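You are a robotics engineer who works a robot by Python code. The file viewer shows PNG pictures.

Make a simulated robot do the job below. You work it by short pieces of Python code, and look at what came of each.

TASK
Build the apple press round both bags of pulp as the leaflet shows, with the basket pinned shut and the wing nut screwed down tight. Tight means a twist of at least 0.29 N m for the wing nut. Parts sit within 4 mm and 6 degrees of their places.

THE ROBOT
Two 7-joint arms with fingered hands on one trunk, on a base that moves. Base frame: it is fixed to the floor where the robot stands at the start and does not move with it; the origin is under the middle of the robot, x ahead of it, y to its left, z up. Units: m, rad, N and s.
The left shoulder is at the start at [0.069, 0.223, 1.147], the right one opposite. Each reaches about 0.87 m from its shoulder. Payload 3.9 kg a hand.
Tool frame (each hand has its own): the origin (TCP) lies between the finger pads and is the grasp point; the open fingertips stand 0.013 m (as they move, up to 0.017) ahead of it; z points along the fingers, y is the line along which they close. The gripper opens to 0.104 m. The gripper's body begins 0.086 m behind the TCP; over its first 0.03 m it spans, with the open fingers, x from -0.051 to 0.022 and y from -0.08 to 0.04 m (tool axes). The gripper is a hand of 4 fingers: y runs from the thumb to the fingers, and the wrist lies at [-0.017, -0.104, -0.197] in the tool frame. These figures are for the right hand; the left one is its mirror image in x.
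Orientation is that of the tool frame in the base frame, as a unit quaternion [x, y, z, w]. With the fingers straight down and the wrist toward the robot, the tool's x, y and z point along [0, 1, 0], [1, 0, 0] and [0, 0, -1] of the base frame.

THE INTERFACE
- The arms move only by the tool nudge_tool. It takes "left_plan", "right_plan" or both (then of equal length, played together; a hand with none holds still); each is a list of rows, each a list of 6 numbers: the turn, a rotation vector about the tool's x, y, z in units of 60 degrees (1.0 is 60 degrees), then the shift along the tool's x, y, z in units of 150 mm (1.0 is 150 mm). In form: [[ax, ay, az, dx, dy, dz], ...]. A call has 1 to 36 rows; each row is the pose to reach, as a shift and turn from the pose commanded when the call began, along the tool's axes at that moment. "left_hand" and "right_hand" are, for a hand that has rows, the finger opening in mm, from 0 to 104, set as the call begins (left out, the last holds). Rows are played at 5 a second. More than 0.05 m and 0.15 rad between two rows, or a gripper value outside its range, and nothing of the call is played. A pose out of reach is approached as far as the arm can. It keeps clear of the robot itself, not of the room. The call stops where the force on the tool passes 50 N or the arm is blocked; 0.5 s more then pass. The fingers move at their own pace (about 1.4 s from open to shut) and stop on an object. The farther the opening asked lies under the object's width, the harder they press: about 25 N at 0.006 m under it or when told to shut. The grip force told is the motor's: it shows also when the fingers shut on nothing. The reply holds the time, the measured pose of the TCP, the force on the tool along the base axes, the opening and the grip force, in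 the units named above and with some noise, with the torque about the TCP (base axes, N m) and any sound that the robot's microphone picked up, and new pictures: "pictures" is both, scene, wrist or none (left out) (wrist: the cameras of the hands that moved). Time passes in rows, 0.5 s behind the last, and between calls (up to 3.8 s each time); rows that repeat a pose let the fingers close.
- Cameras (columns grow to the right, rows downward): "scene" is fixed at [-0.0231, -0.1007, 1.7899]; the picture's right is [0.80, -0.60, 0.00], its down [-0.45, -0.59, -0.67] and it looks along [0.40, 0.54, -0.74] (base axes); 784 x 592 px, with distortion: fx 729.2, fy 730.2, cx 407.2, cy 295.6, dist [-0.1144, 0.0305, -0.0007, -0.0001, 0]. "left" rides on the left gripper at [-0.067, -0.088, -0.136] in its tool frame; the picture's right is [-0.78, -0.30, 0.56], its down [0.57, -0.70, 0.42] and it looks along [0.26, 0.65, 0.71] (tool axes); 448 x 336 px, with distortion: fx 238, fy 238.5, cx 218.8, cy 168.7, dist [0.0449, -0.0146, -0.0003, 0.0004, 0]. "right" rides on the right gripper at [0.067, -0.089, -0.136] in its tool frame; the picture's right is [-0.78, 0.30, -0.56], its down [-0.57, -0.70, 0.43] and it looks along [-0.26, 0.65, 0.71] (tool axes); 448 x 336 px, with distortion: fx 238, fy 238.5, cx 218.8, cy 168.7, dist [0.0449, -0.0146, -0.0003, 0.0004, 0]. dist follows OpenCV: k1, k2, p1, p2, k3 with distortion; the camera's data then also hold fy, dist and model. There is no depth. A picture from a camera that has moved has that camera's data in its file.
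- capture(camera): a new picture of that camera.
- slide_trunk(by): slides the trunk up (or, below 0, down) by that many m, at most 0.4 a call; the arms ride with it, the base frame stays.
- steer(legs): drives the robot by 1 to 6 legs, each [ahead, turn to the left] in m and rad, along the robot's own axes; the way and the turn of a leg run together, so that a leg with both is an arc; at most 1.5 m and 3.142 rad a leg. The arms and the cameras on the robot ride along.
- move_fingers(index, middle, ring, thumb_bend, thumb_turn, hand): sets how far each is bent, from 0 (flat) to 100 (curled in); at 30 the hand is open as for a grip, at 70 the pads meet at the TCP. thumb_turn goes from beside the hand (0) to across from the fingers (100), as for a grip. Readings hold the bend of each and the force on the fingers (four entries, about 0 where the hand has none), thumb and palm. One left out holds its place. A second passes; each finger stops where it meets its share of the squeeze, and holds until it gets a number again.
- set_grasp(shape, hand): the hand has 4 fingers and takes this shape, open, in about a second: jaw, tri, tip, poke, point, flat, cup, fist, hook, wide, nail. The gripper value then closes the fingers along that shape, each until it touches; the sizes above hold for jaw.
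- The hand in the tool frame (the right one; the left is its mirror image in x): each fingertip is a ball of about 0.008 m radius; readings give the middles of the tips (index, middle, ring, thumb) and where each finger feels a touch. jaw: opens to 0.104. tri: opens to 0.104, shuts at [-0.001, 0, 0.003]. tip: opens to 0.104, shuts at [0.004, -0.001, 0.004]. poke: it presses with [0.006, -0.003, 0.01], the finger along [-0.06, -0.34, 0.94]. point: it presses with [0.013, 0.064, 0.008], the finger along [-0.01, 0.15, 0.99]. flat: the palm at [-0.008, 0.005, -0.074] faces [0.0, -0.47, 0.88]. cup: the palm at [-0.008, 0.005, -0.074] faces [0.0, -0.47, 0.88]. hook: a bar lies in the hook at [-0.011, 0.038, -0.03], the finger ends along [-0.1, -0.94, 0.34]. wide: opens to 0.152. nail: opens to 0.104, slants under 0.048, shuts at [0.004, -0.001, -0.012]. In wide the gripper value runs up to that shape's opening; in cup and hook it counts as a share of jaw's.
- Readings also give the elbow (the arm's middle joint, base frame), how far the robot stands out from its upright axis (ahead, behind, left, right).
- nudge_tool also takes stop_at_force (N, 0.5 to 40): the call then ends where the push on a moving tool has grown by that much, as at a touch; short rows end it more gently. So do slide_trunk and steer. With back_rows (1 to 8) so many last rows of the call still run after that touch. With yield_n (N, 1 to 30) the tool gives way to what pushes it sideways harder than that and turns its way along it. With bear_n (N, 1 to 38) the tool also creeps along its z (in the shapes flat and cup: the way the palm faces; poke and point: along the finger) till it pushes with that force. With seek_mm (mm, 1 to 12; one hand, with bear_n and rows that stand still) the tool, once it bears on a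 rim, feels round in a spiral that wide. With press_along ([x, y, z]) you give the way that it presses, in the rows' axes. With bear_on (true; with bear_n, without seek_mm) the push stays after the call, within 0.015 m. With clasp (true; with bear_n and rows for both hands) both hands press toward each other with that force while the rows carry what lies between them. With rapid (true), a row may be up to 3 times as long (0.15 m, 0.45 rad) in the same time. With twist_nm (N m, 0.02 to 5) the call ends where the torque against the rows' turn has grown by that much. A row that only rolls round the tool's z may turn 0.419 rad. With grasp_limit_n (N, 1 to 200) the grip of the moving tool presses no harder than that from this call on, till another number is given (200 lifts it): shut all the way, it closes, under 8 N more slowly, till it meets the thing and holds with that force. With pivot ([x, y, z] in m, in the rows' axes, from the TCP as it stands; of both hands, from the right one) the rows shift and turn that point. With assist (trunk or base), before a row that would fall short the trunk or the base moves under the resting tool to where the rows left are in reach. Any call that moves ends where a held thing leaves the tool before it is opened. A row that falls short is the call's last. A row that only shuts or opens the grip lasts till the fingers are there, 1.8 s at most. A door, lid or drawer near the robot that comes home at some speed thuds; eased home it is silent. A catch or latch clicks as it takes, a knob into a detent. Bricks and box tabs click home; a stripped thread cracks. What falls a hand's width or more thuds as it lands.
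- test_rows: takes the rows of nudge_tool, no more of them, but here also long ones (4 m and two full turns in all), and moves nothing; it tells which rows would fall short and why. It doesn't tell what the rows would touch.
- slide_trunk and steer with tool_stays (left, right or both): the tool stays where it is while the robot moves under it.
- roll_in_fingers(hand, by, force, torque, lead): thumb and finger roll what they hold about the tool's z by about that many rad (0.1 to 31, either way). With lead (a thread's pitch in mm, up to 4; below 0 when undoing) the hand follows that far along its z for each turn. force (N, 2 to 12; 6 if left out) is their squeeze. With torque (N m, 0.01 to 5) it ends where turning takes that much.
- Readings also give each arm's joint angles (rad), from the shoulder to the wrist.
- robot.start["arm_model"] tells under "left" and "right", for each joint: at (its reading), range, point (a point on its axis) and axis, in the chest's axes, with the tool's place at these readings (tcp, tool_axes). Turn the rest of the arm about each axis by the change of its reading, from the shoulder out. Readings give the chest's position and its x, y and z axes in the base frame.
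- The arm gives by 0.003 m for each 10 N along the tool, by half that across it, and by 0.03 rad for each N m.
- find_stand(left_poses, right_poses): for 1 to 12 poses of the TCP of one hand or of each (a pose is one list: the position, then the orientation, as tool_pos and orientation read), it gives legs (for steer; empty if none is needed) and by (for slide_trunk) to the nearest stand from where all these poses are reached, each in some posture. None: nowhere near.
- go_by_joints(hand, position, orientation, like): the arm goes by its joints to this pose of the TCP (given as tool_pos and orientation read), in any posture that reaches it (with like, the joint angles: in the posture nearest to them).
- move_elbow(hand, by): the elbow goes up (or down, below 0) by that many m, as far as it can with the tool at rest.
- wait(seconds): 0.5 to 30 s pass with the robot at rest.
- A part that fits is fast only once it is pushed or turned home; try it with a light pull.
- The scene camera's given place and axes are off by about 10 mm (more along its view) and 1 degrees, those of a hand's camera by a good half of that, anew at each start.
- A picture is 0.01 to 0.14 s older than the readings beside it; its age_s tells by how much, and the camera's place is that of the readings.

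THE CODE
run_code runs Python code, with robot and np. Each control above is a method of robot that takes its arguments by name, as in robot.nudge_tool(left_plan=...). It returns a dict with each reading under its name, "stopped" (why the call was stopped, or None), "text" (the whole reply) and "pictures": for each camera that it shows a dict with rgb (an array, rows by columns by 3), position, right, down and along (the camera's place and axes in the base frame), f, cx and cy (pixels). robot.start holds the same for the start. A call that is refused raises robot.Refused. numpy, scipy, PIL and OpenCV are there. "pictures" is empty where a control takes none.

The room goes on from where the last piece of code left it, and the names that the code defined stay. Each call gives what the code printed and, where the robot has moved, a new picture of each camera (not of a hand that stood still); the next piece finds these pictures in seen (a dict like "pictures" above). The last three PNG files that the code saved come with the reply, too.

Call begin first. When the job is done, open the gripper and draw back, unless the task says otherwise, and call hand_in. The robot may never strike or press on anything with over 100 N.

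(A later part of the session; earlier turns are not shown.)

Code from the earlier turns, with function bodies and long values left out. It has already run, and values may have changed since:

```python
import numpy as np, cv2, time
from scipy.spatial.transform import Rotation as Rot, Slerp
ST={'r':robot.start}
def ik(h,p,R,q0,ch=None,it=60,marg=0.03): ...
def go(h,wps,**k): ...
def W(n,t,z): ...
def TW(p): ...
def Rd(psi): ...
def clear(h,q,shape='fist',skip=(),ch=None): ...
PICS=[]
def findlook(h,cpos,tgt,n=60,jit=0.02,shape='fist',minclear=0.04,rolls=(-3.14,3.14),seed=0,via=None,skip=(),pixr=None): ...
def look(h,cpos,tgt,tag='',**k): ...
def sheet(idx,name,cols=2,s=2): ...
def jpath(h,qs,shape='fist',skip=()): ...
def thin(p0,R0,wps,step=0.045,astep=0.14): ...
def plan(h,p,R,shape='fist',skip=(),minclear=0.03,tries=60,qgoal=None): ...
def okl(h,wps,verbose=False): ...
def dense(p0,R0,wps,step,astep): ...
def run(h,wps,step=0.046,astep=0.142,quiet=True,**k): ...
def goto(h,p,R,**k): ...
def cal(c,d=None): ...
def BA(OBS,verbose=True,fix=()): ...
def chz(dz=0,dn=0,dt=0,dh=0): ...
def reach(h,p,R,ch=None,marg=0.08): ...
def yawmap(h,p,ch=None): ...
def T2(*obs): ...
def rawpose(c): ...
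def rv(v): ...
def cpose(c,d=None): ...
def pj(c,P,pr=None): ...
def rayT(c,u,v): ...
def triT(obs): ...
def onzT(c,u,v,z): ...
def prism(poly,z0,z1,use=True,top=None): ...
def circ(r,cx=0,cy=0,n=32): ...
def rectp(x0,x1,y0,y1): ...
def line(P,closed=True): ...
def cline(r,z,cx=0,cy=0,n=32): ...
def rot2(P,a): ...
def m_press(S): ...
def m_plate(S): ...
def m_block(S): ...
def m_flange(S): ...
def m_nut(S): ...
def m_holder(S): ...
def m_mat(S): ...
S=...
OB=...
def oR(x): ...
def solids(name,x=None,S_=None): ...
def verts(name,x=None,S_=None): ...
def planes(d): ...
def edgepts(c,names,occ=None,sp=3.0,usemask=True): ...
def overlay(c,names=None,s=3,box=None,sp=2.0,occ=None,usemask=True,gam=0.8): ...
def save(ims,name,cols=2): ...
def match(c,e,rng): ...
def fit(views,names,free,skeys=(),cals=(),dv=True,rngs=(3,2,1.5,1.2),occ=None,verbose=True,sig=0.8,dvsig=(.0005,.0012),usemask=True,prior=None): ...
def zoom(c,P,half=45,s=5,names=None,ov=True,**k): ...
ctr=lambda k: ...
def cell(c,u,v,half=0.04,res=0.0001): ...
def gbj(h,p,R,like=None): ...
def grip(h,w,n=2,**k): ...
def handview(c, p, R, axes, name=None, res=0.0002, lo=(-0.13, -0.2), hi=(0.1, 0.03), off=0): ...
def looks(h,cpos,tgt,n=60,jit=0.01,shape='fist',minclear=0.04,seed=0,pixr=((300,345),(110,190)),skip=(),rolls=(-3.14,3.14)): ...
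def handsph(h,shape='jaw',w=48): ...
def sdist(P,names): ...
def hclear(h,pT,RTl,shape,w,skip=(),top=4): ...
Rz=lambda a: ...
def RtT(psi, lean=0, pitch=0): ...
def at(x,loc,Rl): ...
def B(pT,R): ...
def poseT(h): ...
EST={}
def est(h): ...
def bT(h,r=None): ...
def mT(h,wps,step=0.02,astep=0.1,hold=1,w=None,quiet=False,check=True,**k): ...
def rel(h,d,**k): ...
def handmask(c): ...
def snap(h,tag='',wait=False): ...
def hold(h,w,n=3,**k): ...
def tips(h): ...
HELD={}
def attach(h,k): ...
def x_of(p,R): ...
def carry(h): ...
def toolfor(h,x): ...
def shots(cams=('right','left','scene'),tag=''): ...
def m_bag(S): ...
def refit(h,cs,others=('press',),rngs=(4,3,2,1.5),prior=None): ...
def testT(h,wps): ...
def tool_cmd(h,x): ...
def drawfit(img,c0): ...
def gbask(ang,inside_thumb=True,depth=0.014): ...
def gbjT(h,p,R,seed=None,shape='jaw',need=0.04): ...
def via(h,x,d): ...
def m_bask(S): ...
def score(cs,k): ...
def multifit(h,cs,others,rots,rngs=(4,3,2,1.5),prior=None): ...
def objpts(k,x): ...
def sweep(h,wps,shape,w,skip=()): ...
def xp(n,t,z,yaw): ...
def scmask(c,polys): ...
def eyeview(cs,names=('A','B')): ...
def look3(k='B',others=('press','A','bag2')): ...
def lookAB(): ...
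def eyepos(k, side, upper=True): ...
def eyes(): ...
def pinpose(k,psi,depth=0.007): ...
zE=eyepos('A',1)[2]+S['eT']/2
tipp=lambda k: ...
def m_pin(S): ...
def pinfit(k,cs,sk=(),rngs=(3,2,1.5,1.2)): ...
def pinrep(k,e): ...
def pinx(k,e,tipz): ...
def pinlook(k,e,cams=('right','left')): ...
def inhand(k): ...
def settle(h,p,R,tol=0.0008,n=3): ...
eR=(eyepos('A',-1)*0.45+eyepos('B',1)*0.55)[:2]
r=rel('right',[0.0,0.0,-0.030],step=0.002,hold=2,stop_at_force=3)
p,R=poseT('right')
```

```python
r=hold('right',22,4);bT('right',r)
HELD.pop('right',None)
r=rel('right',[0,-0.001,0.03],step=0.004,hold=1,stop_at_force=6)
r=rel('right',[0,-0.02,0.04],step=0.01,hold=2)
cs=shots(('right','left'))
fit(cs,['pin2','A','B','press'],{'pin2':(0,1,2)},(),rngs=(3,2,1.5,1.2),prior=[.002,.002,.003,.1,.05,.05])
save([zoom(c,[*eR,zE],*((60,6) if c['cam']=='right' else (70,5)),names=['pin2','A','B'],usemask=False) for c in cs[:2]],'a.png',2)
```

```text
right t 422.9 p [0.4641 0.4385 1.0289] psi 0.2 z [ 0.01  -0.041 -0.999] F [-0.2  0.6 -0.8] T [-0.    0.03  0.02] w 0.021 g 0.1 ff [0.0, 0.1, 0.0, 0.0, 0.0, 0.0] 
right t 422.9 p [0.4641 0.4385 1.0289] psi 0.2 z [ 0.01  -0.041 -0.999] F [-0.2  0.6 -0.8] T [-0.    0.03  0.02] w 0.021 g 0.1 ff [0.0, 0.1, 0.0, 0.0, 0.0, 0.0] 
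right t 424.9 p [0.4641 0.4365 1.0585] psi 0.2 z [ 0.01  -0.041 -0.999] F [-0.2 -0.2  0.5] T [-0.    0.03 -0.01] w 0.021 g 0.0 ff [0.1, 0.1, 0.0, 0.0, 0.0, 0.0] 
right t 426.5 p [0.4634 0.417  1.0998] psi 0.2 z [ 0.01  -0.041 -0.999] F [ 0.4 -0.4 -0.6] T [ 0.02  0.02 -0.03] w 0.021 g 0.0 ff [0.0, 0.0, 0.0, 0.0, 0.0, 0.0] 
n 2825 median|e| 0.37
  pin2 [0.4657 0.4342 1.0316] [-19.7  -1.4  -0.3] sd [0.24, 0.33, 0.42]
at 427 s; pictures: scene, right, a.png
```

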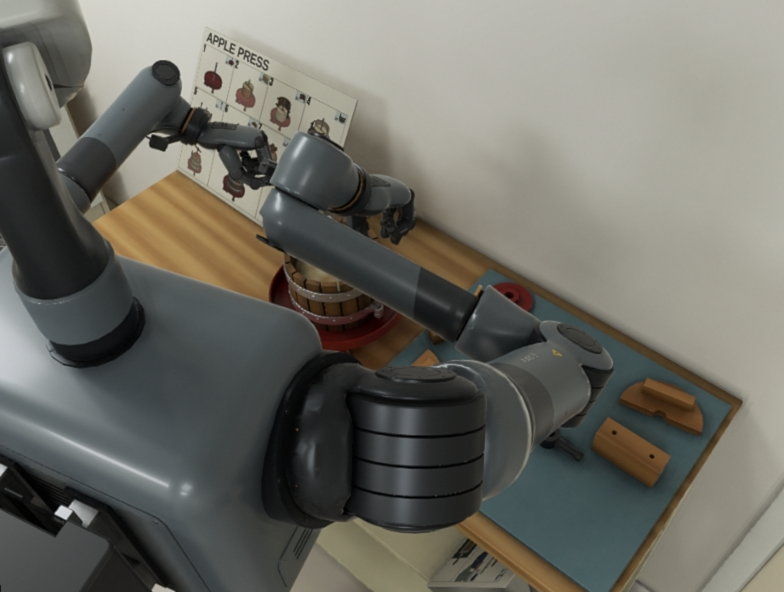

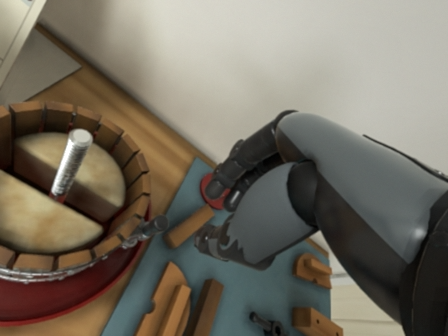

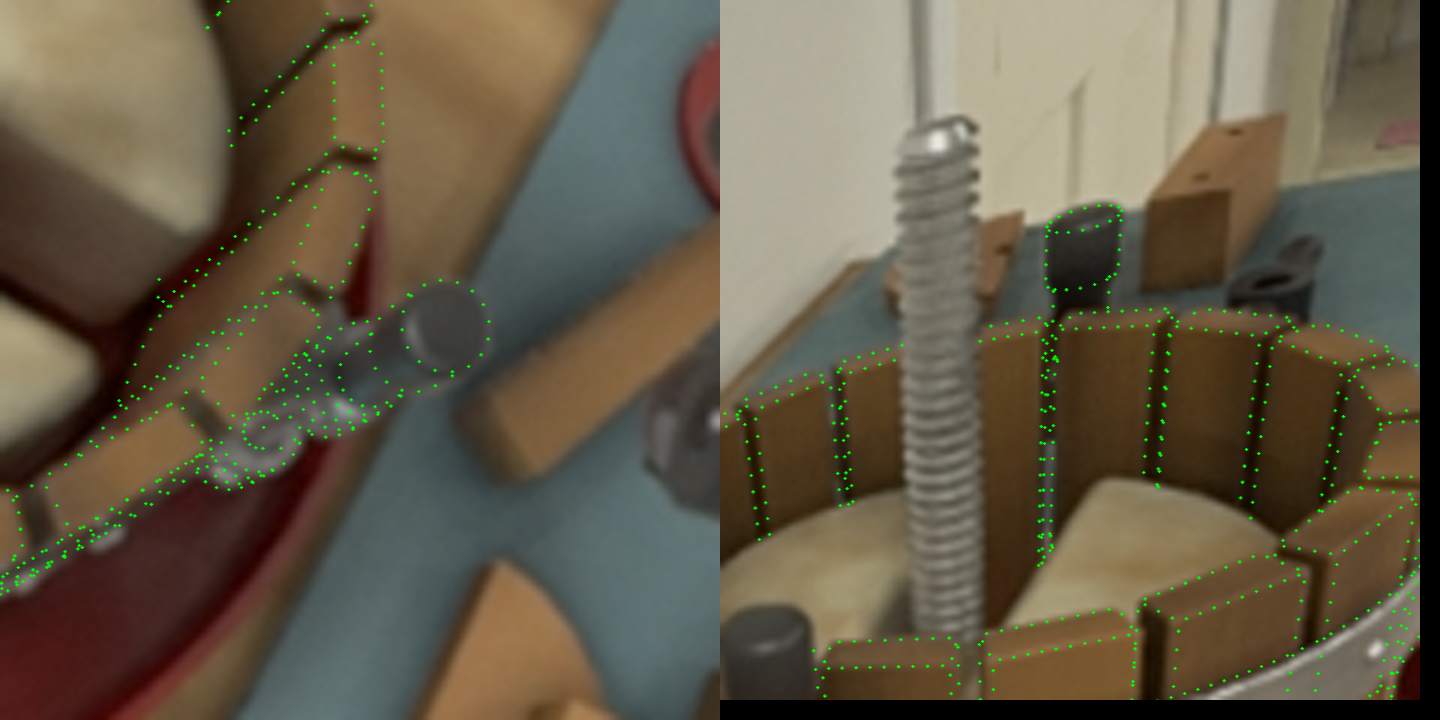

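```python
PXa=np.array(OB['press'][1][:2])
xb=xp(PXa[0],PXa[1],0.9825,0)
res=[]
for psi in (0,180):
  for lean in (-30,-20,-10,0,10,20,30):
    for pitch in (-20,-10,0,10,20):
      for dy in (-0.025,-0.018,-0.01,0,0.01,0.018,0.025):
        p,R=at(xb,[S['cX'],dy,S['cH']-0.005],RtT(psi,lean,pitch))
        c=min(hclear('right',p,R,'tri',w,skip=('pl1','pl2','k1','k2','fl','nut','hold','bag1','bag2'),top=1)[0] for w in (16,26))
        res.append((c[0],psi,lean,pitch,dy,c[1],c[2]))
res.sort(reverse=True)
for x in res[:25]:print(x)
print()
for x in [x for x in res if abs(x[4])<0.011][:12]:print(x)
print()
for x in [x for x in res if abs(x[4])<0.019 and x[3]==0][:12]:print(x)
print('lengthwise')
for psi in (90,-90):
  for shape in('tri','tip'):
   for dx in (-0.004,0,0.004):
    for lean in (-15,0,15):
        p,R=at(xb,[S['cX']+dx,0,S['cH']-0.003],RtT(psi,lean,0))
        print(psi,shape,dx,lean,[hclear('right',p,R,shape,w,skip=('pl1','pl2','k1','k2','fl','nut','hold','bag1','bag2'),top=2) for w in (75,)])
```

```text
(-1.3, 180, 0, 20, 0.025, 'A', [0.0, -25.0, -3.0])
(-1.4, 180, 10, 20, 0.025, 'A', [0.0, -25.0, -3.0])
(-1.9, 180, 20, 20, 0.025, 'A', [0.0, -25.0, -3.0])
(-2.5, 0, 20, -20, 0.018, 'A', [8.0, 25.0, 1.0])
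(-3.0, 0, -10, -20, -0.018, 'A', [-11.0, 25.0, 1.0])
(-3.5, 0, 10, -20, 0.018, 'A', [8.0, 25.0, 1.0])
(-3.7, 180, -10, 10, 0.025, 'press', [4.0, 17.0, -84.0])
(-3.8, 180, 0, 10, 0.025, 'A', [0.0, -25.0, -3.0])
(-3.9, 0, -30, -20, -0.025, 'A', [-11.0, 21.0, 4.0])
(-4.0, 0, 30, -20, 0.018, 'A', [-11.0, 33.0, -5.0])
(-4.2, 180, 10, 10, 0.025, 'A', [0.0, -25.0, -3.0])
(-4.3, 0, 20, -20, 0.025, 'press', [-13.0, -4.0, -95.0])
(-4.4, 180, 10, 0, 0.018, 'press', [8.0, 29.0, -2.0])
(-4.4, 180, -30, 10, -0.025, 'A', [0.0, -25.0, -3.0])
(-4.4, 0, 10, -20, 0.025, 'A', [8.0, 21.0, 4.0])
(-4.5, 180, 20, 0, 0.018, 'A', [1.0, -28.0, -8.0])
(-4.6, 180, 0, 0, 0.025, 'A', [0.0, -25.0, -3.0])
(-4.6, 0, 0, -20, 0.018, 'A', [8.0, 25.0, 1.0])
(-4.7, 180, 20, 10, 0.025, 'A', [0.0, -25.0, -3.0])
(-4.7, 0, 0, -20, 0.01, 'press', [1.0, -27.0, -14.0])
(-4.7, 0, -20, -20, -0.018, 'press', [3.0, -31.0, -32.0])
(-4.8, 180, 10, 0, 0.025, 'A', [0.0, -25.0, -3.0])
(-4.8, 0, 0, -20, -0.018, 'A', [-11.0, 25.0, 1.0])
(-4.8, 0, -10, -20, 0.01, 'press', [1.0, -28.0, -8.0])
(-4.9, 180, 20, 0, 0.025, 'A', [0.0, -25.0, -3.0])

(-4.7, 0, 0, -20, 0.01, 'press', [1.0, -27.0, -14.0])
(-4.8, 0, -10, -20, 0.01, 'press', [1.0, -28.0, -8.0])
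(-5.4, 0, 0, -10, 0.01, 'A', [8.0, 29.0, -2.0])
(-5.7, 0, 10, -20, 0.01, 'press', [2.0, -28.0, -20.0])
(-6.1, 0, 10, -20, -0.01, 'press', [1.0, -28.0, -8.0])
(-6.2, 0, -10, -10, 0.01, 'A', [8.0, 29.0, -2.0])
(-6.4, 0, 20, -20, -0.01, 'press', [1.0, -28.0, -8.0])
(-6.5, 0, -20, -10, 0.01, 'A', [8.0, 29.0, -2.0])
(-6.6, 0, 30, -20, -0.01, 'press', [1.0, -28.0, -8.0])
(-6.9, 0, 20, -10, -0.01, 'A', [-11.0, 29.0, -2.0])
(-7.1, 0, 10, -10, -0.01, 'press', [9.0, -29.0, -72.0])
(-7.1, 0, -30, -10, 0.01, 'A', [8.0, 33.0, -5.0])

(-4.4, 180, 10, 0, 0.018, 'press', [8.0, 29.0, -2.0])
(-4.5, 180, 20, 0, 0.018, 'A', [1.0, -28.0, -8.0])
(-5.0, 180, 30, 0, 0.018, 'A', [1.0, -28.0, -8.0])
(-5.7, 180, -30, 0, -0.018, 'A', [1.0, -28.0, -8.0])
(-6.6, 180, -20, 0, -0.018, 'press', [-11.0, 29.0, -2.0])
(-7.0, 180, 0, 0, 0.018, 'press', [9.0, 35.0, -63.0])
(-7.4, 180, -10, 0, -0.018, 'press', [-11.0, 29.0, -2.0])
(-7.4, 0, 0, 0, 0.01, 'A', [8.0, 33.0, -5.0])
(-7.6, 180, 0, 0, 0, 'press', [7.0, 32.0, -15.0])
(-8.9, 0, -10, 0, 0.01, 'A', [8.0, 33.0, -5.0])
(-9.1, 0, 10, 0, 0.018, 'A', [8.0, 29.0, -2.0])
(-9.4, 0, 10, 0, -0.01, 'A', [-11.0, 33.0, -5.0])
lengthwise
90 tri -0.004 -15 [[(-5.6, 'A', [-11.0, 52.0, -2.0]), (0.5, 'press', [4.0, 17.0, -84.0])]]
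90 tri -0.004 0 [[(-7.5, 'A', [-11.0, 52.0, -2.0]), (8.4, 'press', [4.0, 17.0, -84.0])]]
90 tri -0.004 15 [[(-8.4, 'A', [-11.0, 55.0, -5.0]), (10.7, 'B', [10.0, 52.0, -2.0])]]
90 tri 0 -15 [[(-7.6, 'A', [-11.0, 49.0, 1.0]), (0.5, 'press', [4.0, 17.0, -84.0])]]
90 tri 0 0 [[(-7.7, 'A', [-11.0, 52.0, -2.0]), (9.1, 'press', [4.0, 6.0, -89.0])]]
90 tri 0 15 [[(-7.8, 'A', [-11.0, 52.0, -2.0]), (13.5, 'B', [10.0, 49.0, 1.0])]]
90 tri 0.004 -15 [[(-9.0, 'A', [-11.0, 46.0, 4.0]), (0.5, 'press', [4.0, 17.0, -84.0])]]
90 tri 0.004 0 [[(-10.7, 'A', [-11.0, 49.0, 1.0]), (11.0, 'press', [4.0, 6.0, -89.0])]]
90 tri 0.004 15 [[(-10.4, 'A', [-11.0, 52.0, -2.0]), (17.1, 'B', [10.0, 49.0, 1.0])]]
90 tip -0.004 -15 [[(-0.1, 'A', [10.0, 55.0, -5.0]), (0.5, 'press', [4.0, 17.0, -84.0])]]
90 tip -0.004 0 [[(-0.2, 'A', [10.0, 55.0, -5.0]), (8.4, 'press', [4.0, 17.0, -84.0])]]
90 tip -0.004 15 [[(-0.8, 'A', [10.0, 55.0, -5.0]), (10.7, 'B', [10.0, 52.0, -2.0])]]
90 tip 0 -15 [[(-1.5, 'A', [10.0, 55.0, -5.0]), (0.5, 'press', [4.0, 17.0, -84.0])]]
90 tip 0 0 [[(-1.9, 'A', [10.0, 55.0, -5.0]), (9.1, 'press', [4.0, 6.0, -89.0])]]
90 tip 0 15 [[(-2.7, 'A', [10.0, 55.0, -5.0]), (13.5, 'B', [10.0, 49.0, 1.0])]]
90 tip 0.004 -15 [[(-3.4, 'A', [10.0, 55.0, -5.0]), (0.5, 'press', [4.0, 17.0, -84.0])]]
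90 tip 0.004 0 [[(-3.9, 'A', [10.0, 55.0, -5.0]), (11.0, 'press', [4.0, 6.0, -89.0])]]
90 tip 0.004 15 [[(-2.9, 'A', [10.0, 55.0, -5.0]), (17.1, 'B', [10.0, 49.0, 1.0])]]
-90 tri -0.004 -15 [[(-8.3, 'A', [10.0, 55.0, -5.0]), (-7.8, 'press', [-33.0, 4.0, -39.0])]]
-90 tri -0.004 0 [[(-8.9, 'press', [-32.0, -4.0, -40.0]), (-6.0, 'A', [10.0, 52.0, -2.0])]]
-90 tri -0.004 15 [[(-5.6, 'A', [10.0, 52.0, -2.0]), (-2.1, 'press', [-14.0, 17.0, -84.0])]]
-90 tri 0 -15 [[(-8.3, 'A', [10.0, 55.0, -5.0]), (-4.3, 'press', [-33.0, 4.0, -39.0])]]
-90 tri 0 0 [[(-10.9, 'press', [-33.0, 4.0, -39.0]), (-8.1, 'A', [10.0, 52.0, -2.0])]]
-90 tri 0 15 [[(-5.8, 'A', [10.0, 52.0, -2.0]), (-4.5, 'press', [-32.0, -4.0, -40.0])]]
-90 tri 0.004 -15 [[(-8.4, 'A', [10.0, 52.0, -2.0]), (-0.3, 'press', [-33.0, 4.0, -39.0])]]
-90 tri 0.004 0 [[(-10.2, 'press', [-33.0, 4.0, -39.0]), (-8.8, 'A', [10.0, 49.0, 1.0])]]
-90 tri 0.004 15 [[(-8.7, 'A', [10.0, 49.0, 1.0]), (-7.9, 'press', [-32.0, -4.0, -40.0])]]
-90 tip -0.004 -15 [[(-8.3, 'A', [10.0, 55.0, -5.0]), (-7.8, 'press', [-33.0, 4.0, -39.0])]]
-90 tip -0.004 0 [[(-8.9, 'press', [-32.0, -4.0, -40.0]), (-6.0, 'A', [10.0, 52.0, -2.0])]]
-90 tip -0.004 15 [[(-7.0, 'press', [-11.0, 4.0, -39.0]), (-5.6, 'A', [10.0, 52.0, -2.0])]]
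-90 tip 0 -15 [[(-8.3, 'A', [10.0, 55.0, -5.0]), (-4.3, 'press', [-33.0, 4.0, -39.0])]]
-90 tip 0 0 [[(-10.9, 'press', [-33.0, 4.0, -39.0]), (-8.1, 'A', [10.0, 52.0, -2.0])]]
-90 tip 0 15 [[(-5.8, 'A', [10.0, 52.0, -2.0]), (-4.5, 'press', [-32.0, -4.0, -40.0])]]
-90 tip 0.004 -15 [[(-8.4, 'A', [10.0, 52.0, -2.0]), (-0.3, 'press', [-33.0, 4.0, -39.0])]]
-90 tip 0.004 0 [[(-10.2, 'press', [-33.0, 4.0, -39.0]), (-8.8, 'A', [10.0, 49.0, 1.0])]]
-90 tip 0.004 15 [[(-8.7, 'A', [10.0, 49.0, 1.0]), (-7.9, 'press', [-32.0, -4.0, -40.0])]]
at 427 s; pictures: none, as the robot has not moved
```

```python
def drawhand(c,h,shape,w,half=70,s=6,P=None):
    p,R=poseT(h);L=handsph(h,shape,w);Pw=p+R.apply(L[:,:3]);u=pj(c,Pw);cp,_=cpose(c)
    uc=pj(c,p+R.apply([0,0,-0.025]) if P is None else P)[0];H,Wd=c['rgb'].shape[:2]
    x0=int(np.clip(uc[0]-half,0,Wd-2*half));y0=int(np.clip(uc[1]-half,0,H-2*half))
    im=cv2.resize(np.ascontiguousarray(c['rgb'][y0:y0+2*half,x0:x0+2*half]),None,fx=s,fy=s,interpolation=cv2.INTER_CUBIC)
    im=(255*(im/255.)**0.7).astype(np.uint8);raw=im.copy()
    for i in range(len(L)):
        if L[i,2]<-0.06: continue
        u2=pj(c,Pw[i]+np.array([0,0,L[i,3]]))[0];rr=np.linalg.norm(u2-u[i])
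        cv2.circle(im,(int((u[i,0]-x0+.5)*s),int((u[i,1]-y0+.5)*s)),int(rr*s),(0,255,0),1,cv2.LINE_AA)
    return raw,im
c=snap('left','',wait=True)
a,b=drawhand(c,'right','tri',21,half=60,s=7)
save([a,b],'a.png',2)
from PIL import Image
Image.fromarray(c['rgb']).resize((896,672)).save('b.png')
print(tips('right'))
```

```text
tips [[7.8, 18.7, 4.7], [-10.8, 19.6, 4.3], [-30.0, -6.5, -54.2], [-0.5, -19.7, 3.1]] [61.0, 61.0, 95.0, 63.0, 100.0] {}
None
at 428 s; pictures: scene, a.png, b.png
```

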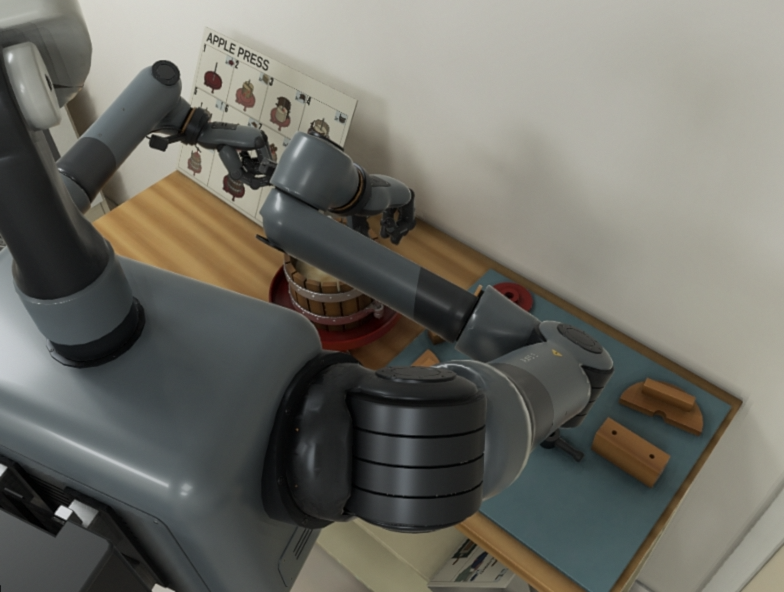

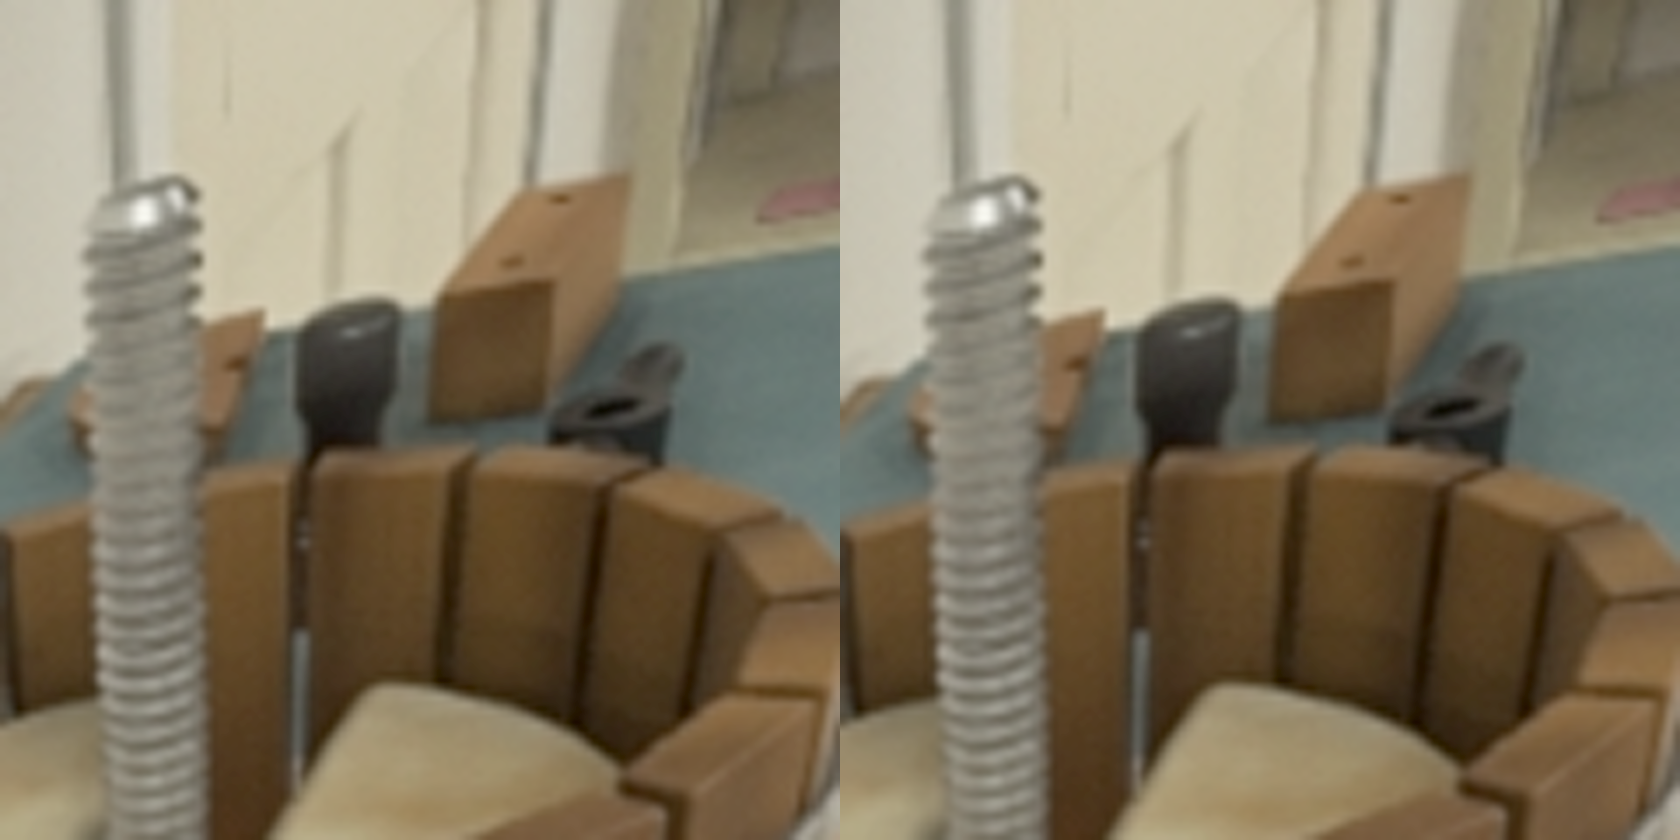

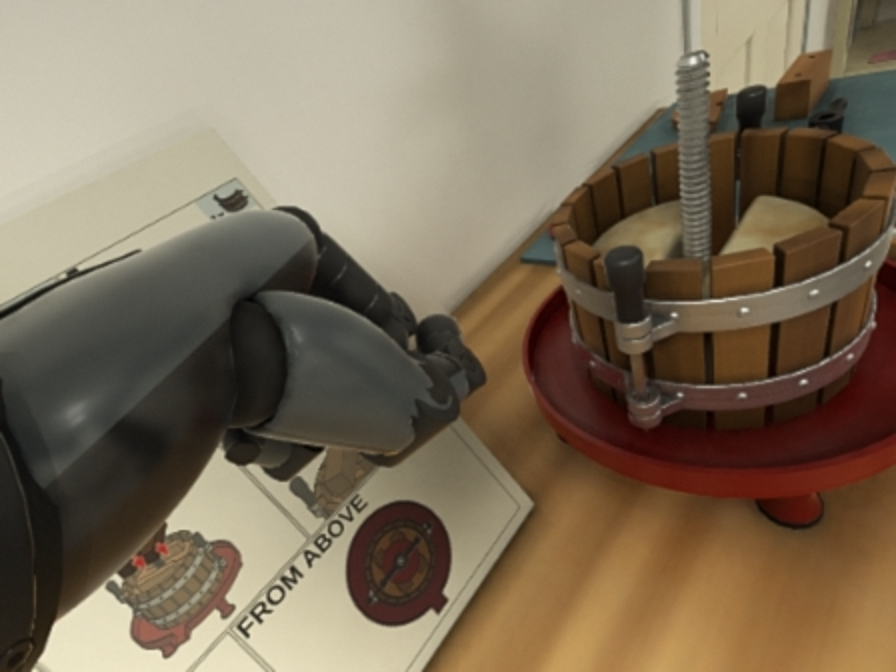

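```python
def drawhand2(c,h,shape,w,p,R,half=70,s=6):
    L=handsph(h,shape,w);Pw=p+R.apply(L[:,:3]);u=pj(c,Pw)
    uc=pj(c,p+R.apply([0,0,-0.015]))[0];H,Wd=c['rgb'].shape[:2]
    x0=int(np.clip(uc[0]-half,0,Wd-2*half));y0=int(np.clip(uc[1]-half,0,H-2*half))
    im=cv2.resize(np.ascontiguousarray(c['rgb'][y0:y0+2*half,x0:x0+2*half]),None,fx=s,fy=s,interpolation=cv2.INTER_CUBIC)
    im=(255*(im/255.)**0.6).astype(np.uint8);raw=im.copy()
    cp,cR=cpose(c)
    for i in range(len(L)):
        if L[i,2]<-0.06: continue
        v=Pw[i]-cp;v/=np.linalg.norm(v);a=np.cross(v,[0,0,1]);a/=np.linalg.norm(a);b=np.cross(v,a);A=np.linspace(0,6.284,30)
        uu=pj(c,Pw[i]+L[i,3]*(np.cos(A)[:,None]*a+np.sin(A)[:,None]*b))
        cv2.polylines(im,[((uu-[x0-.5,y0-.5])*s).astype(np.int32)],True,(0,255,0),1,cv2.LINE_AA)
    return raw,im
print([(i,c['cam']) for i,c in list(enumerate(PICS))[-8:]])
c=[c for c in PICS if c['cam']=='left'][-3]
a,b=drawhand2(c,'right','tri',10,np.array([0.4641,0.4385,1.0287]),poseT('right')[1],half=45,s=10)
save([a,b],'a.png',2)
```

```text
[(107, 'left'), (108, 'right'), (109, 'left'), (110, 'right'), (111, 'left'), (112, 'right'), (113, 'left'), (114, 'left')]
at 428 s; pictures: a.png
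```

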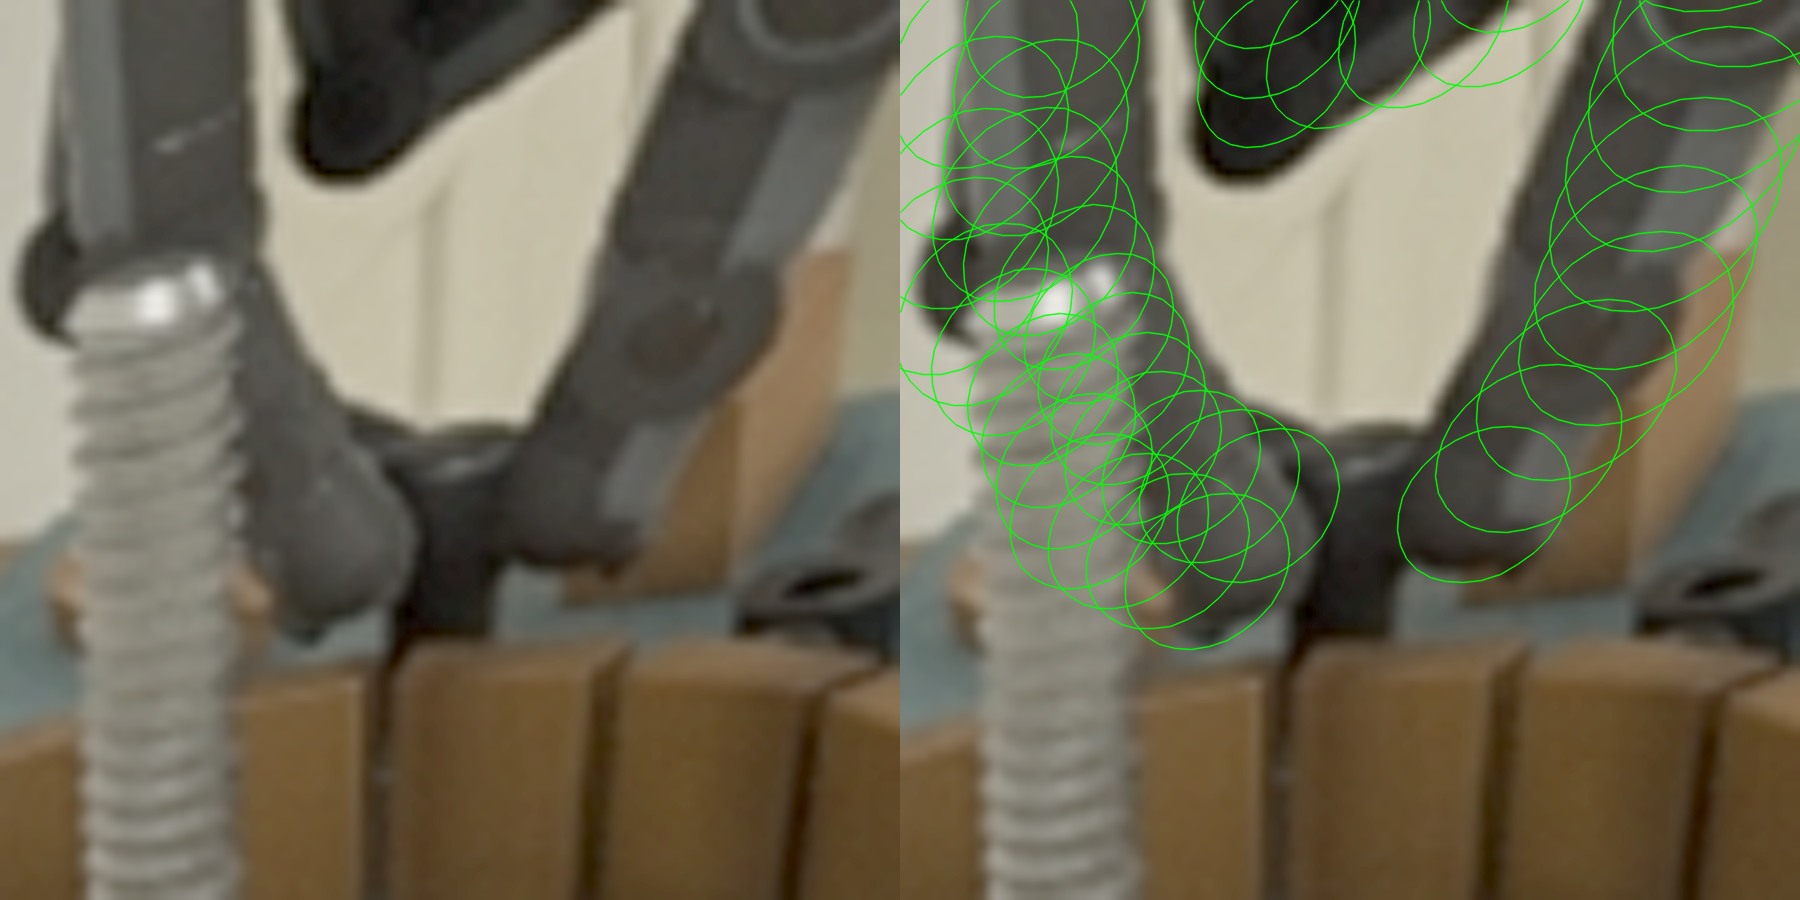

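```python
print(poseT('left')[0],ST['r']['left_joint angles'],cpose(PICS[-1])[0])
```

```text
[0.4915 0.7133 1.0199] [0.593, 0.735, -0.187, 1.14, 1.702, -1.388, -0.885] [0.3718 0.7802 1.1449]
at 428 s; pictures: none, as the robot has not moved
```

```python
wps=findlook('left',W(0.40,0.76,1.18),W(0.465,0.525,1.04),n=80,jit=0.008,pixr=((320,345),(95,130)),rolls=(-0.6,0.6),minclear=0.035)
print(wps and [(TW(p),) for p,R in wps])
if wps:
    p,R=wps[-1];pT=TW(p);RT=Rot.from_rotvec([0,0,-np.radians(12)])*R
    print(hclear('left',pT,RT,'jaw',0), RT.as_matrix().round(2))
    q,e=ik('left',p,R,np.array(ST['r']['left_joint angles']));print(q,clear('left',q))
```

```text
[(array([0.5093, 0.6842, 1.0421]),)]
[(53.7, 'A', [-7.0, 21.0, -5.0]), (56.5, 'B', [-7.0, 8.0, 4.0]), (60.4, 'pin1', [-7.0, 8.0, 4.0]), (85.4, 'bag1', [-7.0, 21.0, -5.0])] [[ 0.71  0.71  0.01]
 [ 0.64 -0.63 -0.44]
 [-0.3   0.31 -0.9 ]]
[ 0.6581  0.7023 -0.2023  1.1298  1.7231 -1.4378 -0.9186] (np.float64(0.07226243797889043), 'tray')
at 428 s; pictures: scene
```

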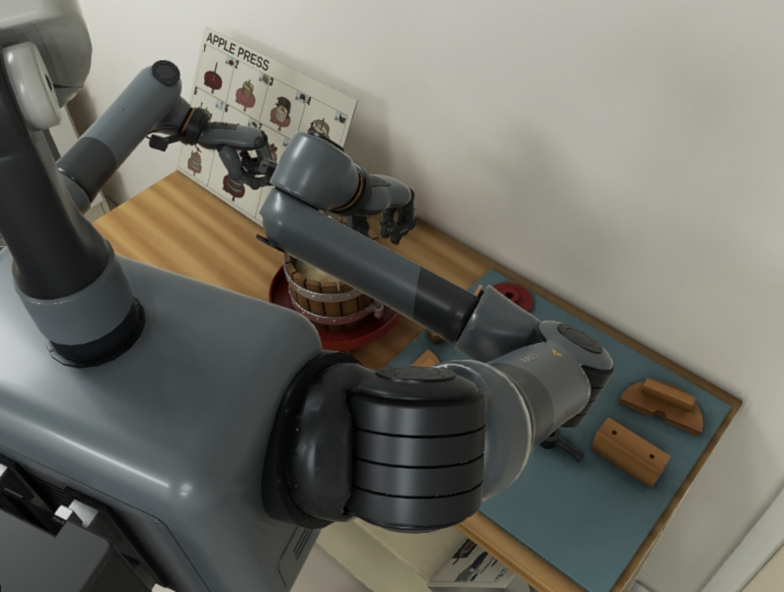

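```python
r=go('left',wps,step=0.02,astep=0.1,hold=2);EST.pop('left',None)
c=snap('left','',wait=True)
Image.fromarray(c['rgb']).resize((896,672)).save('b.png')
```

```text
left t 428.6 pos [0.3563 0.7752 1.0411] q [ 0.856  0.467 -0.062  0.215] F [0.1, -0.4, 0.3] T [0.03, 0.0, 0.0] w 0.0001 g 0.0  
    ["left joints allow a turn about the tool's z of: [0.349, -3.316]"]
at 429 s; pictures: scene, left, b.png
```

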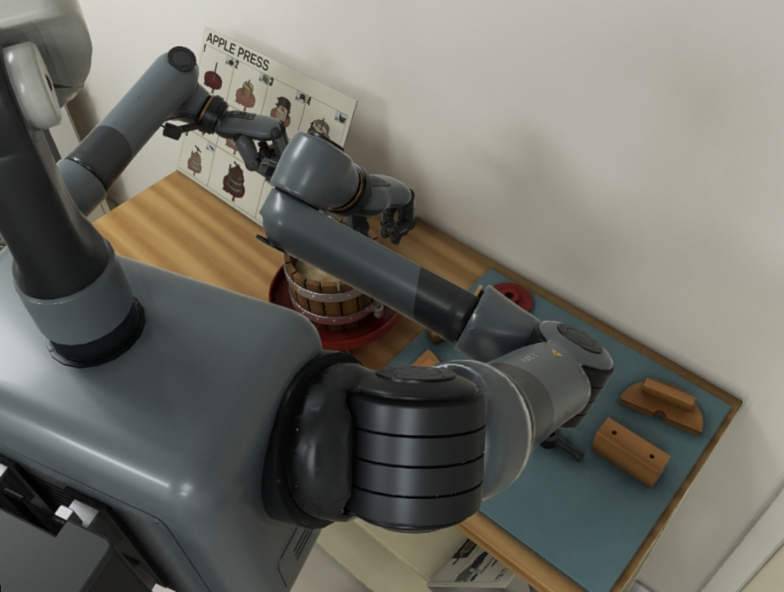

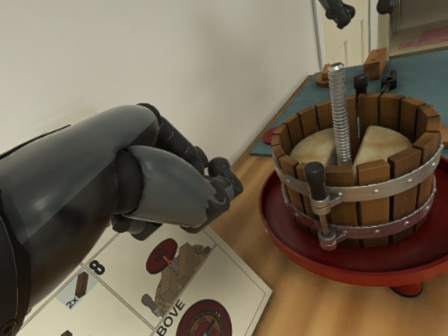

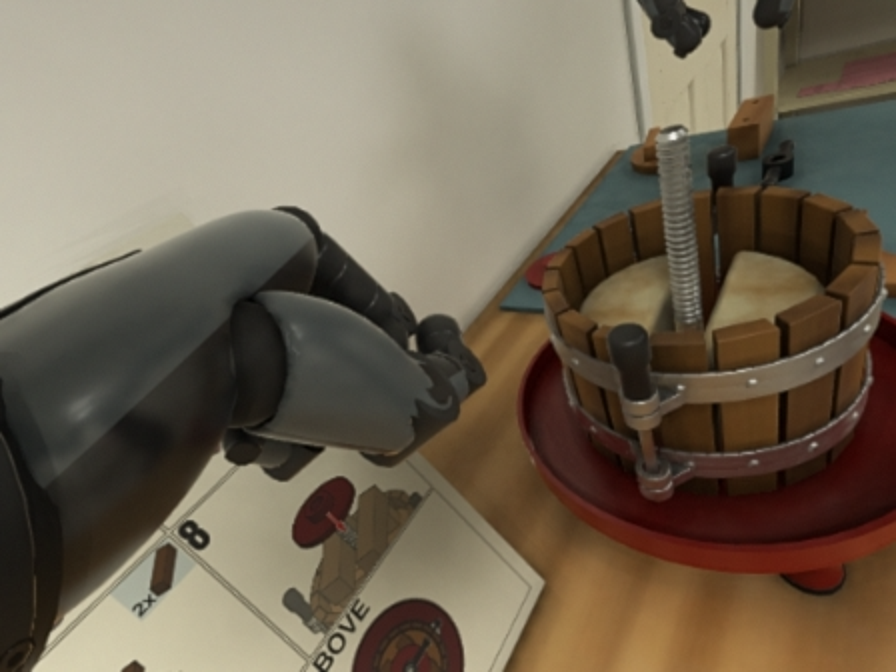

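```python
cl=cpose(c)[0];print(cl)
pt=np.array([0.555,0.555,1.12]);v=cl-pt;az=np.degrees(np.arctan2(v[1],v[0]));el=np.degrees(np.arcsin(v[2]/np.linalg.norm(v)));print(az,el,np.linalg.norm(v),pj(c,pt))
Rp=RtT(az-90,el);print(Rp.as_matrix()[:,0],v/np.linalg.norm(v))
p0,R0=est('right')
wps=[(np.array([0.50,0.42,1.125]),RtT(15,5)),(np.array([0.55,0.47,1.125]),RtT(30,10)),(pt,Rp)]
print(min(hclear('right',p,R,'tri',21)[0] for p,R in dense(p0,R0,wps,0.01,0.06)))
testT('right',wps)
```

```text
[0.392  0.7647 1.1601]
127.8574065308066 8.586787625139841 0.2686041893724273 [[226.1466  53.7059]]
[-0.6068  0.7807  0.1493] [-0.6068  0.7807  0.1493]
(-2275.1, 'mat', [-17.0, -104.0, -197.0])
Traceback (most recent call last):
  File "code116", line 7, in <module>
    testT('right',wps)
    ~~~~~^^^^^^^^^^^^^
  File "code59", line 7, in testT
    t=robot.test_rows(**{h+'_plan':rows_to(p0,R0,D,10,10)})['text'];print(len(D),t.split('\n')[0]);return 'every row' in t
      ~~~~~~~~~~~~~~~^^^^^^^^^^^^^^^^^^^^^^^^^^^^^^^^^^^^^^
Refused: 10.18389563185175 is not a number from -10 to 10
at 429 s; pictures: none, as the robot has not moved
```

```python
print(p0,poseT('right')[0])
print([p for p,R in dense(p0,R0,wps,0.05,0.3)])
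```

```text
[ 0.2472  0.287  -1.2058] [ 0.2472  0.287  -1.2058]
[array([ 0.2525,  0.2899, -1.1562]), array([ 0.2579,  0.2927, -1.1066]), array([ 0.2633,  0.2955, -1.057 ]), array([ 0.2687,  0.2983, -1.0075]), array([ 0.2741,  0.3012, -0.9579]), array([ 0.2794,  0.304 , -0.9083]), array([ 0.2848,  0.3068, -0.8587]), array([ 0.2902,  0.3097, -0.8091]), array([ 0.2956,  0.3125, -0.7595]), array([ 0.301 ,  0.3153, -0.7099]), array([ 0.3063,  0.3182, -0.6603]), array([ 0.3117,  0.321 , -0.6107]), array([ 0.3171,  0.3238, -0.5611]), array([ 0.3225,  0.3266, -0.5115]), array([ 0.3279,  0.3295, -0.4619]), array([ 0.3332,  0.3323, -0.4123]), array([ 0.3386,  0.3351, -0.3628]), array([ 0.344 ,  0.338 , -0.3132]), array([ 0.3494,  0.3408, -0.2636]), array([ 0.3548,  0.3436, -0.214 ]), array([ 0.3601,  0.3464, -0.1644]), array([ 0.3655,  0.3493, -0.1148]), array([ 0.3709,  0.3521, -0.0652]), array([ 0.3763,  0.3549, -0.0156]), array([0.3817, 0.3578, 0.034 ]), array([0.387 , 0.3606, 0.0836]), array([0.3924, 0.3634, 0.1332]), array([0.3978, 0.3662, 0.1828]), array([0.4032, 0.3691, 0.2323]), array([0.4086, 0.3719, 0.2819]), array([0.4139, 0.3747, 0.3315]), array([0.4193, 0.3776, 0.3811]), array([0.4247, 0.3804, 0.4307]), array([0.4301, 0.3832, 0.4803]), array([0.4354, 0.3861, 0.5299]), array([0.4408, 0.3889, 0.5795]), array([0.4462, 0.3917, 0.6291]), array([0.4516, 0.3945, 0.6787]), array([0.457 , 0.3974, 0.7283]), array([0.4623, 0.4002, 0.7779]), array([0.4677, 0.403 , 0.8274]), array([0.4731, 0.4059, 0.877 ]), array([0.4785, 0.4087, 0.9266]), array([0.4839, 0.4115, 0.9762]), array([0.4892, 0.4143, 1.0258]), array([0.4946, 0.4172, 1.0754]), array([0.5  , 0.42 , 1.125]), array([0.525, 0.445, 1.125]), array([0.55 , 0.47 , 1.125]), array([0.5525, 0.5125, 1.1225]), array([0.555, 0.555, 1.12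 ])]
at 429 s; pictures: none, as the robot has not moved
```

```python
RT=Rot.from_rotvec([0,0,np.radians(12)])
print(poseT('right')[0],W(1,0,0),RT.apply([1,0,0]))
import types,dis
def _gl(co):
    s={i.argval for i in dis.get_instructions(co) if i.opname=='LOAD_GLOBAL'}
    for k in co.co_consts:
        if isinstance(k,types.CodeType): s|=_gl(k)
    return s
_G=globals()
USED=set().union(*[_gl(f.__code__) for f in list(_G.values()) if isinstance(f,types.FunctionType) and f.__globals__ is _G])
print(sorted(k for k in USED if k in _G and not callable(_G[k]) and not isinstance(_G[k],types.ModuleType)))
KEEP={k:_G[k] for k in USED if k in _G and k not in('seen','robot')}
def guard():
    bad=[k for k,v in KEEP.items() if _G.get(k) is not v]
    if bad: print('CHANGED',bad)
    return bad
print(sorted(k for k in KEEP if callable(KEEP[k]) and len(k)<=4))
p0,R0=est('right')
print(min(hclear('right',p,R,'tri',21)[0] for p,R in dense(p0,R0,wps,0.01,0.06)))
testT('right',wps)
```

```text
[0.4635 0.4165 1.0996] [0.9781 0.2079 0.    ] [0.9781 0.2079 0.    ]
['A', 'AMn', 'CAL', 'CAM', 'ENV', 'EST', 'FIST', 'HELD', 'L1', 'LF', 'LV', 'NOM', 'OB', 'PICS', 'QS', 'RT', 'RTm', 'S', 'SC2', 'ST', 'ex', 'ey', 'fistmask', 'robot', 'zE']
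['B', 'Rd', 'Rot', 'RtT', 'TW', 'W', '_gl', '_rod', 'bT', 'cal', 'camK', 'camR', 'circ', 'est', 'eyes', 'fit', 'fk', 'gbj', 'go', 'ik', 'line', 'mT', 'mv', 'oR', 'ok', 'okl', 'pj', 'plan', 'pose', 'proj', 'ray', 'rayT', 'rect', 'rot2', 'run', 'rv', 'save', 'snap', 'thin', 'tipp', 'tri', 'upd', 'x_of', 'zoom']
(49.8, 'press', [1.0, -30.0, -14.0])
8 every row is in reach
at 429 s; pictures: scene
```

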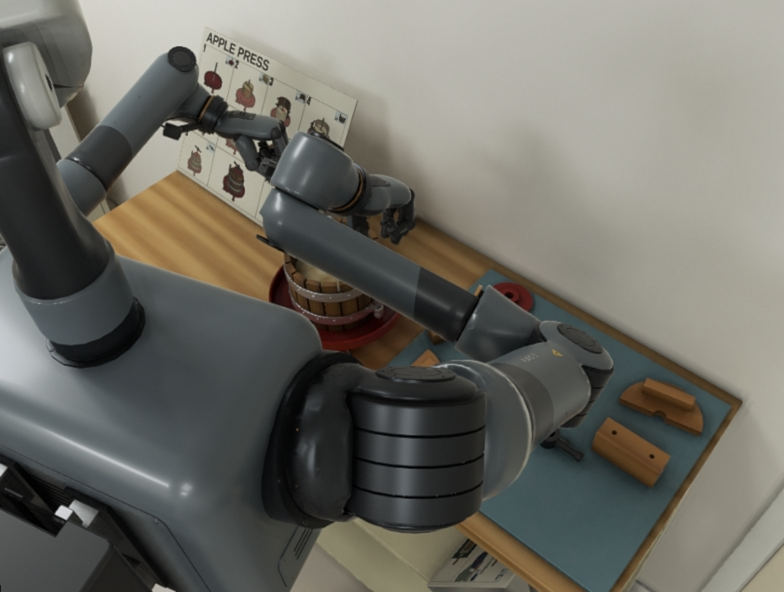

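```python
wps[-1]=(np.array([0.56,0.55,1.10]),Rp)
print(min(hclear('right',p,R,'tri',80)[0] for p,R in dense(p0,R0,wps,0.01,0.06)))
r=mT('right',wps,step=0.02,hold=2)
PROF={}
def prof(c,p,R,s=8):
    # rectify onto tool plane x=0: y -70..70, z -70..25 mm
    yy,zz=np.meshgrid(np.arange(-70,70,1/s),np.arange(-65,25,1/s))
    P=p+R.apply(np.c_[np.zeros(yy.size),yy.ravel(),zz.ravel()]/1e3);u=pj(c,P).astype(np.float32).reshape(*yy.shape,2)
    im=cv2.remap(np.ascontiguousarray(c['rgb']),u[...,0],u[...,1],cv2.INTER_CUBIC);im=(255*(im/255.)**0.7).astype(np.uint8)
    for y in range(-70,70,10): im[:,(y+70)*s]=(255,0,0) if y==0 else (0,160,0)
    for z in range(-60,25,10): im[(z+65)*s,:]=(255,0,0) if z==0 else (0,160,0)
    return im
ims=[]
for w in (16,26,78):
    hold('right',w,6,quiet=True);c=snap('left','',wait=True);PROF['tri',w]=(c,*poseT('right'));tips('right')
    ims.append(prof(c,*poseT('right'),s=6))
save(ims,'a.png',2);guard()
```

```text
(37.5, 'press', [1.0, -55.0, -14.0])
right t 432.2 p [0.561  0.5486 1.1002] psi 37.7 z [-0.088  0.119 -0.989] F [-0.4 -0.  -0.4] T [-0.02  0.   -0.03] w 0.021 g 0.1 ff [0.0, 0.1, 0.0, 0.1, 0.1, 0.0] 
tips [[8.3, 16.3, 3.6], [-10.8, 16.2, 3.9], [-30.0, -6.5, -54.2], [-0.5, -16.5, 2.5]] [63.0, 64.0, 95.0, 63.0, 100.0] {}
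tips [[9.0, 20.9, 3.0], [-11.0, 20.4, 3.6], [-30.0, -6.5, -54.2], [0.2, -22.0, 2.7]] [60.0, 60.0, 95.0, 60.0, 100.0] {}
tips [[11.1, 46.2, 4.2], [-11.4, 47.6, 4.1], [-30.0, -6.5, -54.2], [0.5, -47.3, 2.2]] [40.0, 40.0, 95.0, 41.0, 99.0] {}
at 439 s; pictures: scene, right, a.png
```

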